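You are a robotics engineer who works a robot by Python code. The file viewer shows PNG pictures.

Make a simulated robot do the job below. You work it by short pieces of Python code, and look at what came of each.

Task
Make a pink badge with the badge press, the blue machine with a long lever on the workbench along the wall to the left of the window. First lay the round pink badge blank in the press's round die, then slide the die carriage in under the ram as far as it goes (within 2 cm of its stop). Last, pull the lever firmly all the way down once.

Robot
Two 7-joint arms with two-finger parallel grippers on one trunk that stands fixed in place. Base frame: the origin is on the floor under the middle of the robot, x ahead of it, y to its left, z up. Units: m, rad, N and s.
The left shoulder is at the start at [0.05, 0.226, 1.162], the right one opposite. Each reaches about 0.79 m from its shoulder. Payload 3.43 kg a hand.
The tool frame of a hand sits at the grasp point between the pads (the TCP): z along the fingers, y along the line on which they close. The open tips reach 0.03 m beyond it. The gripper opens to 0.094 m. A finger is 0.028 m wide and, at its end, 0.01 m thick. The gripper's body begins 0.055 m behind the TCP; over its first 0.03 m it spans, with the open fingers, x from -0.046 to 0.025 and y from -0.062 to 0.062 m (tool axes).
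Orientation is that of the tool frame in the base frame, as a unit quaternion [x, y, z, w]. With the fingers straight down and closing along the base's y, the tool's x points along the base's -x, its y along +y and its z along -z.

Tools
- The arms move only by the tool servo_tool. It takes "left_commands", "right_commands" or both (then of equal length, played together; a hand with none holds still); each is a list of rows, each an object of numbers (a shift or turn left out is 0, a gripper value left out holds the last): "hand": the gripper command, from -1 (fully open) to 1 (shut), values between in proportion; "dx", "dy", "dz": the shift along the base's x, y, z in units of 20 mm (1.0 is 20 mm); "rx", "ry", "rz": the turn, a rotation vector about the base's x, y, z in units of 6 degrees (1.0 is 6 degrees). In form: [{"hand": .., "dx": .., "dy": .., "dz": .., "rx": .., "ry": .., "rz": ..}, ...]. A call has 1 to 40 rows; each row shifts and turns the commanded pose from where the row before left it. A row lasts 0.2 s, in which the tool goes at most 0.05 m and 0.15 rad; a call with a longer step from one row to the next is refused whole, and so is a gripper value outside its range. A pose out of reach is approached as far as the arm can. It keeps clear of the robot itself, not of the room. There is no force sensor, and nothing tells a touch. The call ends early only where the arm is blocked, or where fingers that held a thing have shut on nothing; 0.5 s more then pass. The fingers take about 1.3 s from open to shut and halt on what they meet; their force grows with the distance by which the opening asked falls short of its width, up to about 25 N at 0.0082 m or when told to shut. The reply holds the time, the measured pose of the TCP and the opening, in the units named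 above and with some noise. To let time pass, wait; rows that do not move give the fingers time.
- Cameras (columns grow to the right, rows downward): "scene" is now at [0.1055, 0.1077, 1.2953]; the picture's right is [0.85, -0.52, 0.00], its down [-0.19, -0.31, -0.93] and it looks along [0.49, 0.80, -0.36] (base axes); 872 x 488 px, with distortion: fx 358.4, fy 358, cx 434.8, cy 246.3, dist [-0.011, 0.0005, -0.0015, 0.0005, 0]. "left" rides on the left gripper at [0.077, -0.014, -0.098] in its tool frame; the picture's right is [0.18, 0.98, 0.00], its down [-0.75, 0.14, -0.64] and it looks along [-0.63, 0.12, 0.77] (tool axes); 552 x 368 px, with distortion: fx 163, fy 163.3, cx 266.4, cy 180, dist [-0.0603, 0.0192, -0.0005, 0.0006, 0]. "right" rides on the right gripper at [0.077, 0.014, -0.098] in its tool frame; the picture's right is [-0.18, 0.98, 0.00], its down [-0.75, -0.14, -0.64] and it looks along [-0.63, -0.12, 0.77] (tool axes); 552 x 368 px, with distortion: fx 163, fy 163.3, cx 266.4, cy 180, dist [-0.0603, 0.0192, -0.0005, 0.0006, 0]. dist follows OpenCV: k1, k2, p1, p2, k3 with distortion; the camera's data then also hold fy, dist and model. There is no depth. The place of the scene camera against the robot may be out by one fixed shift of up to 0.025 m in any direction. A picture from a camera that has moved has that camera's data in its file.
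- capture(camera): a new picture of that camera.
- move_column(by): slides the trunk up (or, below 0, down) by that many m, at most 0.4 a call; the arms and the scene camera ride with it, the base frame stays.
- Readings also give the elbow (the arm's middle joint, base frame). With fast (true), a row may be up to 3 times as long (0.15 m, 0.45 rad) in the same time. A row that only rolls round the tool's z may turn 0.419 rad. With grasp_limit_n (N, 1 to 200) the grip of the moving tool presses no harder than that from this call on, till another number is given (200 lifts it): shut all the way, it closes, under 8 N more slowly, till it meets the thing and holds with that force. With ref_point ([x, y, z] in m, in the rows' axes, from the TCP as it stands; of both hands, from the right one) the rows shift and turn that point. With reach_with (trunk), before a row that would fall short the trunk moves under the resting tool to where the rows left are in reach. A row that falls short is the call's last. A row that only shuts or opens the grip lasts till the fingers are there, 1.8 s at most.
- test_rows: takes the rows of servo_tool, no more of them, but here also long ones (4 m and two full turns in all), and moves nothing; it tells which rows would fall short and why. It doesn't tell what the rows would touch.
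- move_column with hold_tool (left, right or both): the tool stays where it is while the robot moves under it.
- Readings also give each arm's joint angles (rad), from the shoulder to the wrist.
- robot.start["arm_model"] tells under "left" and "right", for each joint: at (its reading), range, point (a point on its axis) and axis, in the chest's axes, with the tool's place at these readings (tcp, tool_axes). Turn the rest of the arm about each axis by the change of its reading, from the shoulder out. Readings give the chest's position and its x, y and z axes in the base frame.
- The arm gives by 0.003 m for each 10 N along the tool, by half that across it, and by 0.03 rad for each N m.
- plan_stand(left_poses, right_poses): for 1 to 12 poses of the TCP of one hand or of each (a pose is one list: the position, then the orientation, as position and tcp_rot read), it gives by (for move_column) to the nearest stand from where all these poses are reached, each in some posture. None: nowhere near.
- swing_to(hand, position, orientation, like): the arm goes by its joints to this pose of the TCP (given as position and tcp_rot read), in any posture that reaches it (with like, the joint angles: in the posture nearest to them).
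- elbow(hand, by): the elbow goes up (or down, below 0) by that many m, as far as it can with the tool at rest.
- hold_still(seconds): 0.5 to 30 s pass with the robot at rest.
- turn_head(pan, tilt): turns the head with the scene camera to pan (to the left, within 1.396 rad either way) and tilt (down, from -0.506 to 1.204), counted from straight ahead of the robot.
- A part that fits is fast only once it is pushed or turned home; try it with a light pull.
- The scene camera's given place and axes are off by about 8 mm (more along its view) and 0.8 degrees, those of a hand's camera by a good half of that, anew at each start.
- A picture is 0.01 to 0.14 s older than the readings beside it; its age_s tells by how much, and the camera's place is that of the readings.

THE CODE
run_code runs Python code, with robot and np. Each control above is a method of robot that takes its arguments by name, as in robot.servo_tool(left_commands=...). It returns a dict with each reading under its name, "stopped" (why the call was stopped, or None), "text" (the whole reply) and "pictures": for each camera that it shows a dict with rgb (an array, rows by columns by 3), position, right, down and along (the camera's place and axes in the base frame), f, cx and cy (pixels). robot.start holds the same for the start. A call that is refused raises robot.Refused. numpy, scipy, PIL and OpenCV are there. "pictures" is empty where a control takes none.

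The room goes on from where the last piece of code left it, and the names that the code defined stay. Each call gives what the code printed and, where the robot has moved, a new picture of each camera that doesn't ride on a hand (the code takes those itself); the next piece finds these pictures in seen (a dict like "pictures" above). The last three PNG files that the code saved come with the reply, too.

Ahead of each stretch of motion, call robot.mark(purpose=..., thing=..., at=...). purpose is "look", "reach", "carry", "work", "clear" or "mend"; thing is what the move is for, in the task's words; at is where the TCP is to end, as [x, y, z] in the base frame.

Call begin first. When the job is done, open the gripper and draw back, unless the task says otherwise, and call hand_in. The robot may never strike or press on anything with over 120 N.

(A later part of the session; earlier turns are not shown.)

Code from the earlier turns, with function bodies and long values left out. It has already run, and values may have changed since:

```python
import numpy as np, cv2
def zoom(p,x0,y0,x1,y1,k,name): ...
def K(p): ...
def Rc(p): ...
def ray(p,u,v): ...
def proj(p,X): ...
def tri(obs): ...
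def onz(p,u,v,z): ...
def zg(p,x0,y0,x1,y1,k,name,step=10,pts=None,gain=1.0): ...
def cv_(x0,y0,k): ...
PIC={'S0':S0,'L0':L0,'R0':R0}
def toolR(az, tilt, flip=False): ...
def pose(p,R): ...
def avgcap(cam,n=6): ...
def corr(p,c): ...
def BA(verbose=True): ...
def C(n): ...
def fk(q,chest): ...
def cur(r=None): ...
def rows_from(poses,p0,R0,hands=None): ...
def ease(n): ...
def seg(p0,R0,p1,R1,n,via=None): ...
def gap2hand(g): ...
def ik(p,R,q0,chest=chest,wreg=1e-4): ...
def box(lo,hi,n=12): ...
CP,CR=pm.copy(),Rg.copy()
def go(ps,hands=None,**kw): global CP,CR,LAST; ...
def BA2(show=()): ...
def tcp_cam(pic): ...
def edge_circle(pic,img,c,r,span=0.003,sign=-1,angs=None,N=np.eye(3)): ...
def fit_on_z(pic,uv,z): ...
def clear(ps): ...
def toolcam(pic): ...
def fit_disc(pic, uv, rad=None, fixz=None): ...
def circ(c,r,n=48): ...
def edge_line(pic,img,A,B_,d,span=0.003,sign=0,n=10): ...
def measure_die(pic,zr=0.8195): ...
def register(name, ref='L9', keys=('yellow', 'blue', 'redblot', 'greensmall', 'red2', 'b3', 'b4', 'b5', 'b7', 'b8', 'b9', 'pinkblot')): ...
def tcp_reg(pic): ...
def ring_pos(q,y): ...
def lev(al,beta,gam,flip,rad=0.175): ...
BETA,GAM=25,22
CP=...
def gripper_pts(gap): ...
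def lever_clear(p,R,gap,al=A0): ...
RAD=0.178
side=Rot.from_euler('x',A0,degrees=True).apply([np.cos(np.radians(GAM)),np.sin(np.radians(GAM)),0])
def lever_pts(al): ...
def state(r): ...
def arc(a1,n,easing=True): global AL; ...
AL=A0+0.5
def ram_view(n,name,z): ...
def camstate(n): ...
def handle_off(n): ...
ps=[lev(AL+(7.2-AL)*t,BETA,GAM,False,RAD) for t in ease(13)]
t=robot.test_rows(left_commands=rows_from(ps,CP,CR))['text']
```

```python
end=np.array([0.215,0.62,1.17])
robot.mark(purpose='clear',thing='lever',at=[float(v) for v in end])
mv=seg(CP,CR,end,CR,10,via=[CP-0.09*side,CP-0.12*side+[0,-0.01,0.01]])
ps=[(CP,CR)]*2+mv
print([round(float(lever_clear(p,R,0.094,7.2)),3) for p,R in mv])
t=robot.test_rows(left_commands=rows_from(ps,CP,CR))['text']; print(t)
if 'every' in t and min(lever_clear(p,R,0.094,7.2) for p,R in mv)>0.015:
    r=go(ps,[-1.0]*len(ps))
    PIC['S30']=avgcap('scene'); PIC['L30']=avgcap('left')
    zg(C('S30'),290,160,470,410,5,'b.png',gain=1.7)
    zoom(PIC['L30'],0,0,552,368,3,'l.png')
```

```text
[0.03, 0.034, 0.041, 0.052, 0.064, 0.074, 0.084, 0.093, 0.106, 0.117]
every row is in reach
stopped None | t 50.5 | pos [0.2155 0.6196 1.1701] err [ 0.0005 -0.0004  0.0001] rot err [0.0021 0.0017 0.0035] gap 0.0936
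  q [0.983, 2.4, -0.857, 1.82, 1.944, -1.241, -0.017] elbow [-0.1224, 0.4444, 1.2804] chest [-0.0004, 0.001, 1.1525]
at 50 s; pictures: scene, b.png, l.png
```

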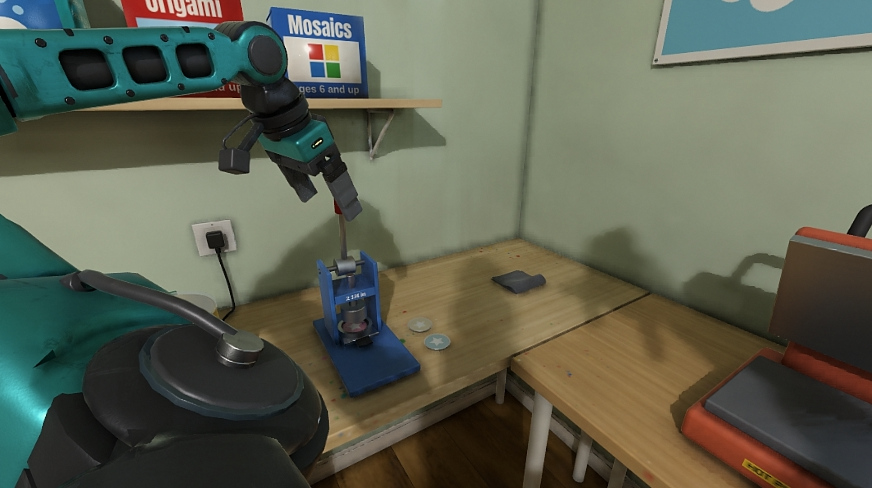

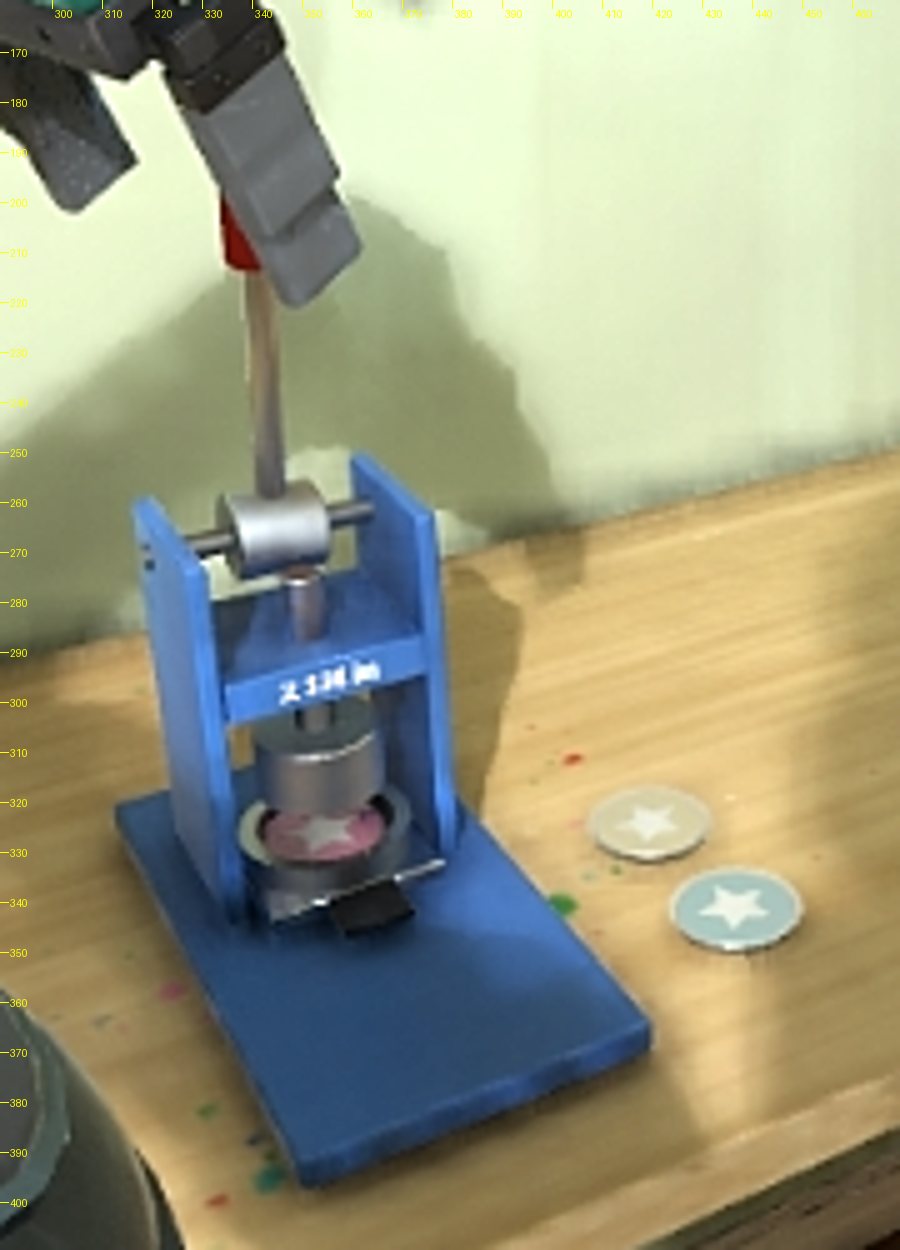

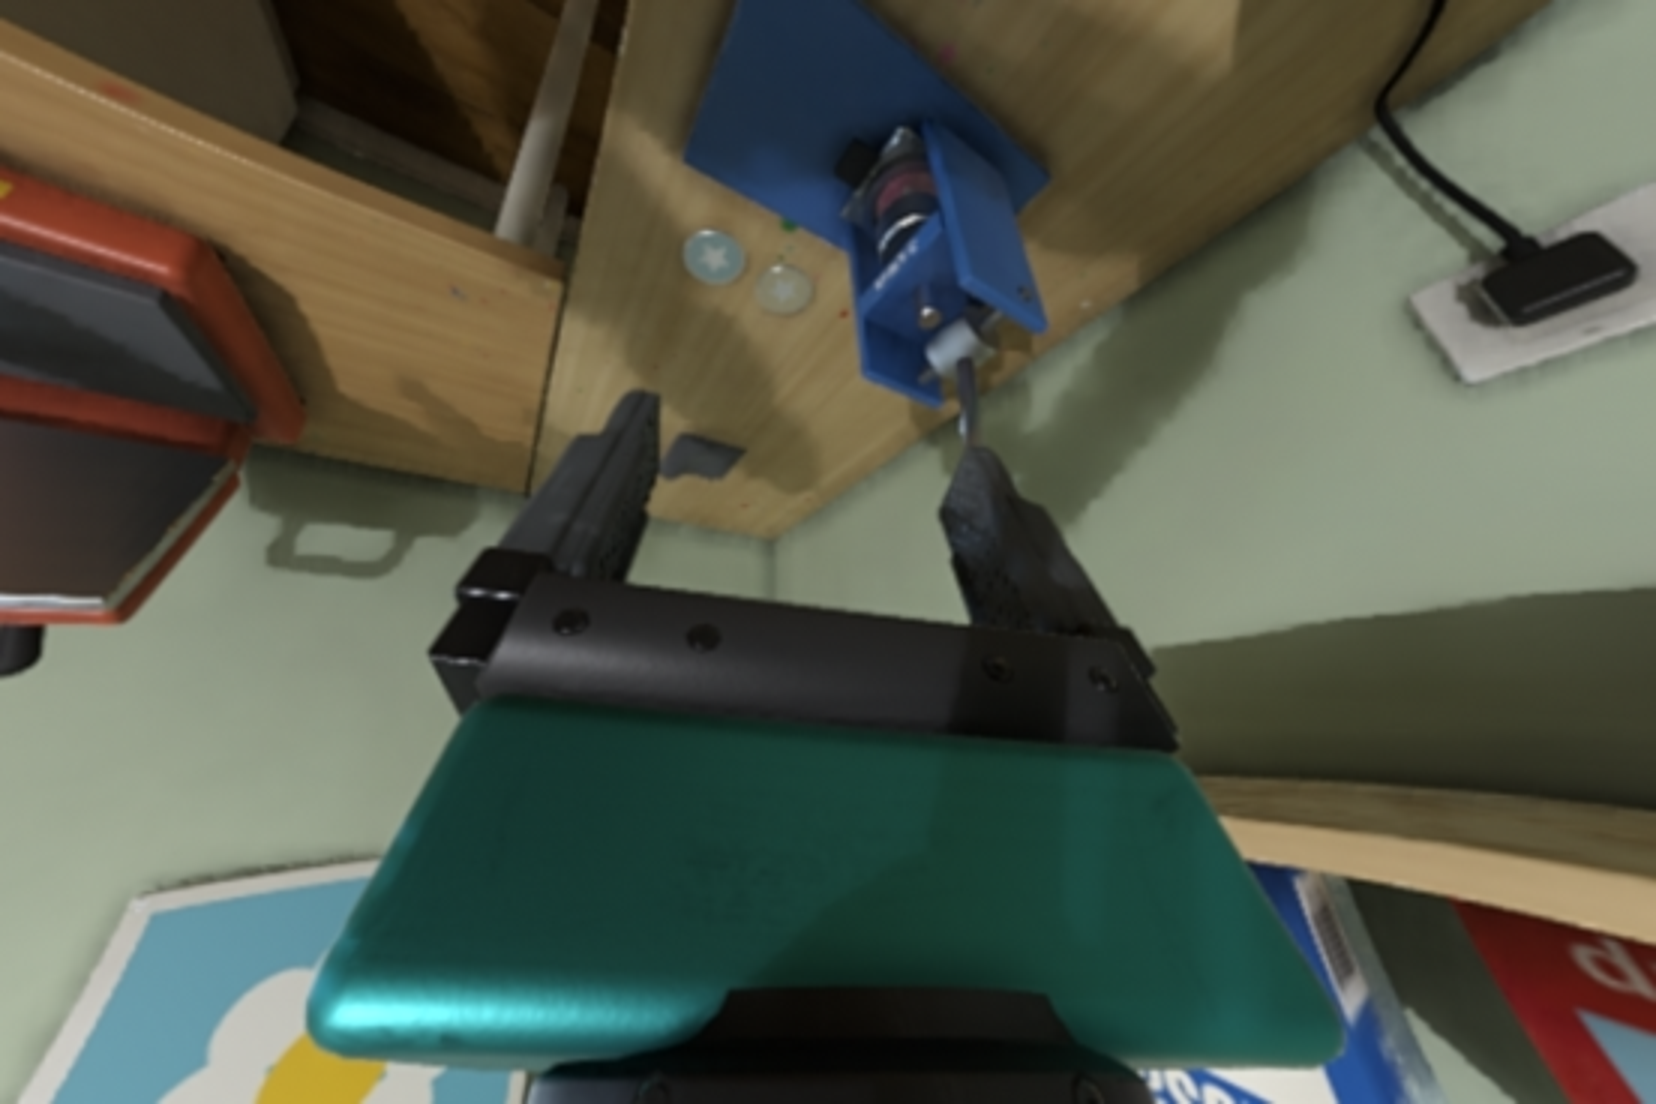

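Request:
hand_in()

```text
Handed in.
```

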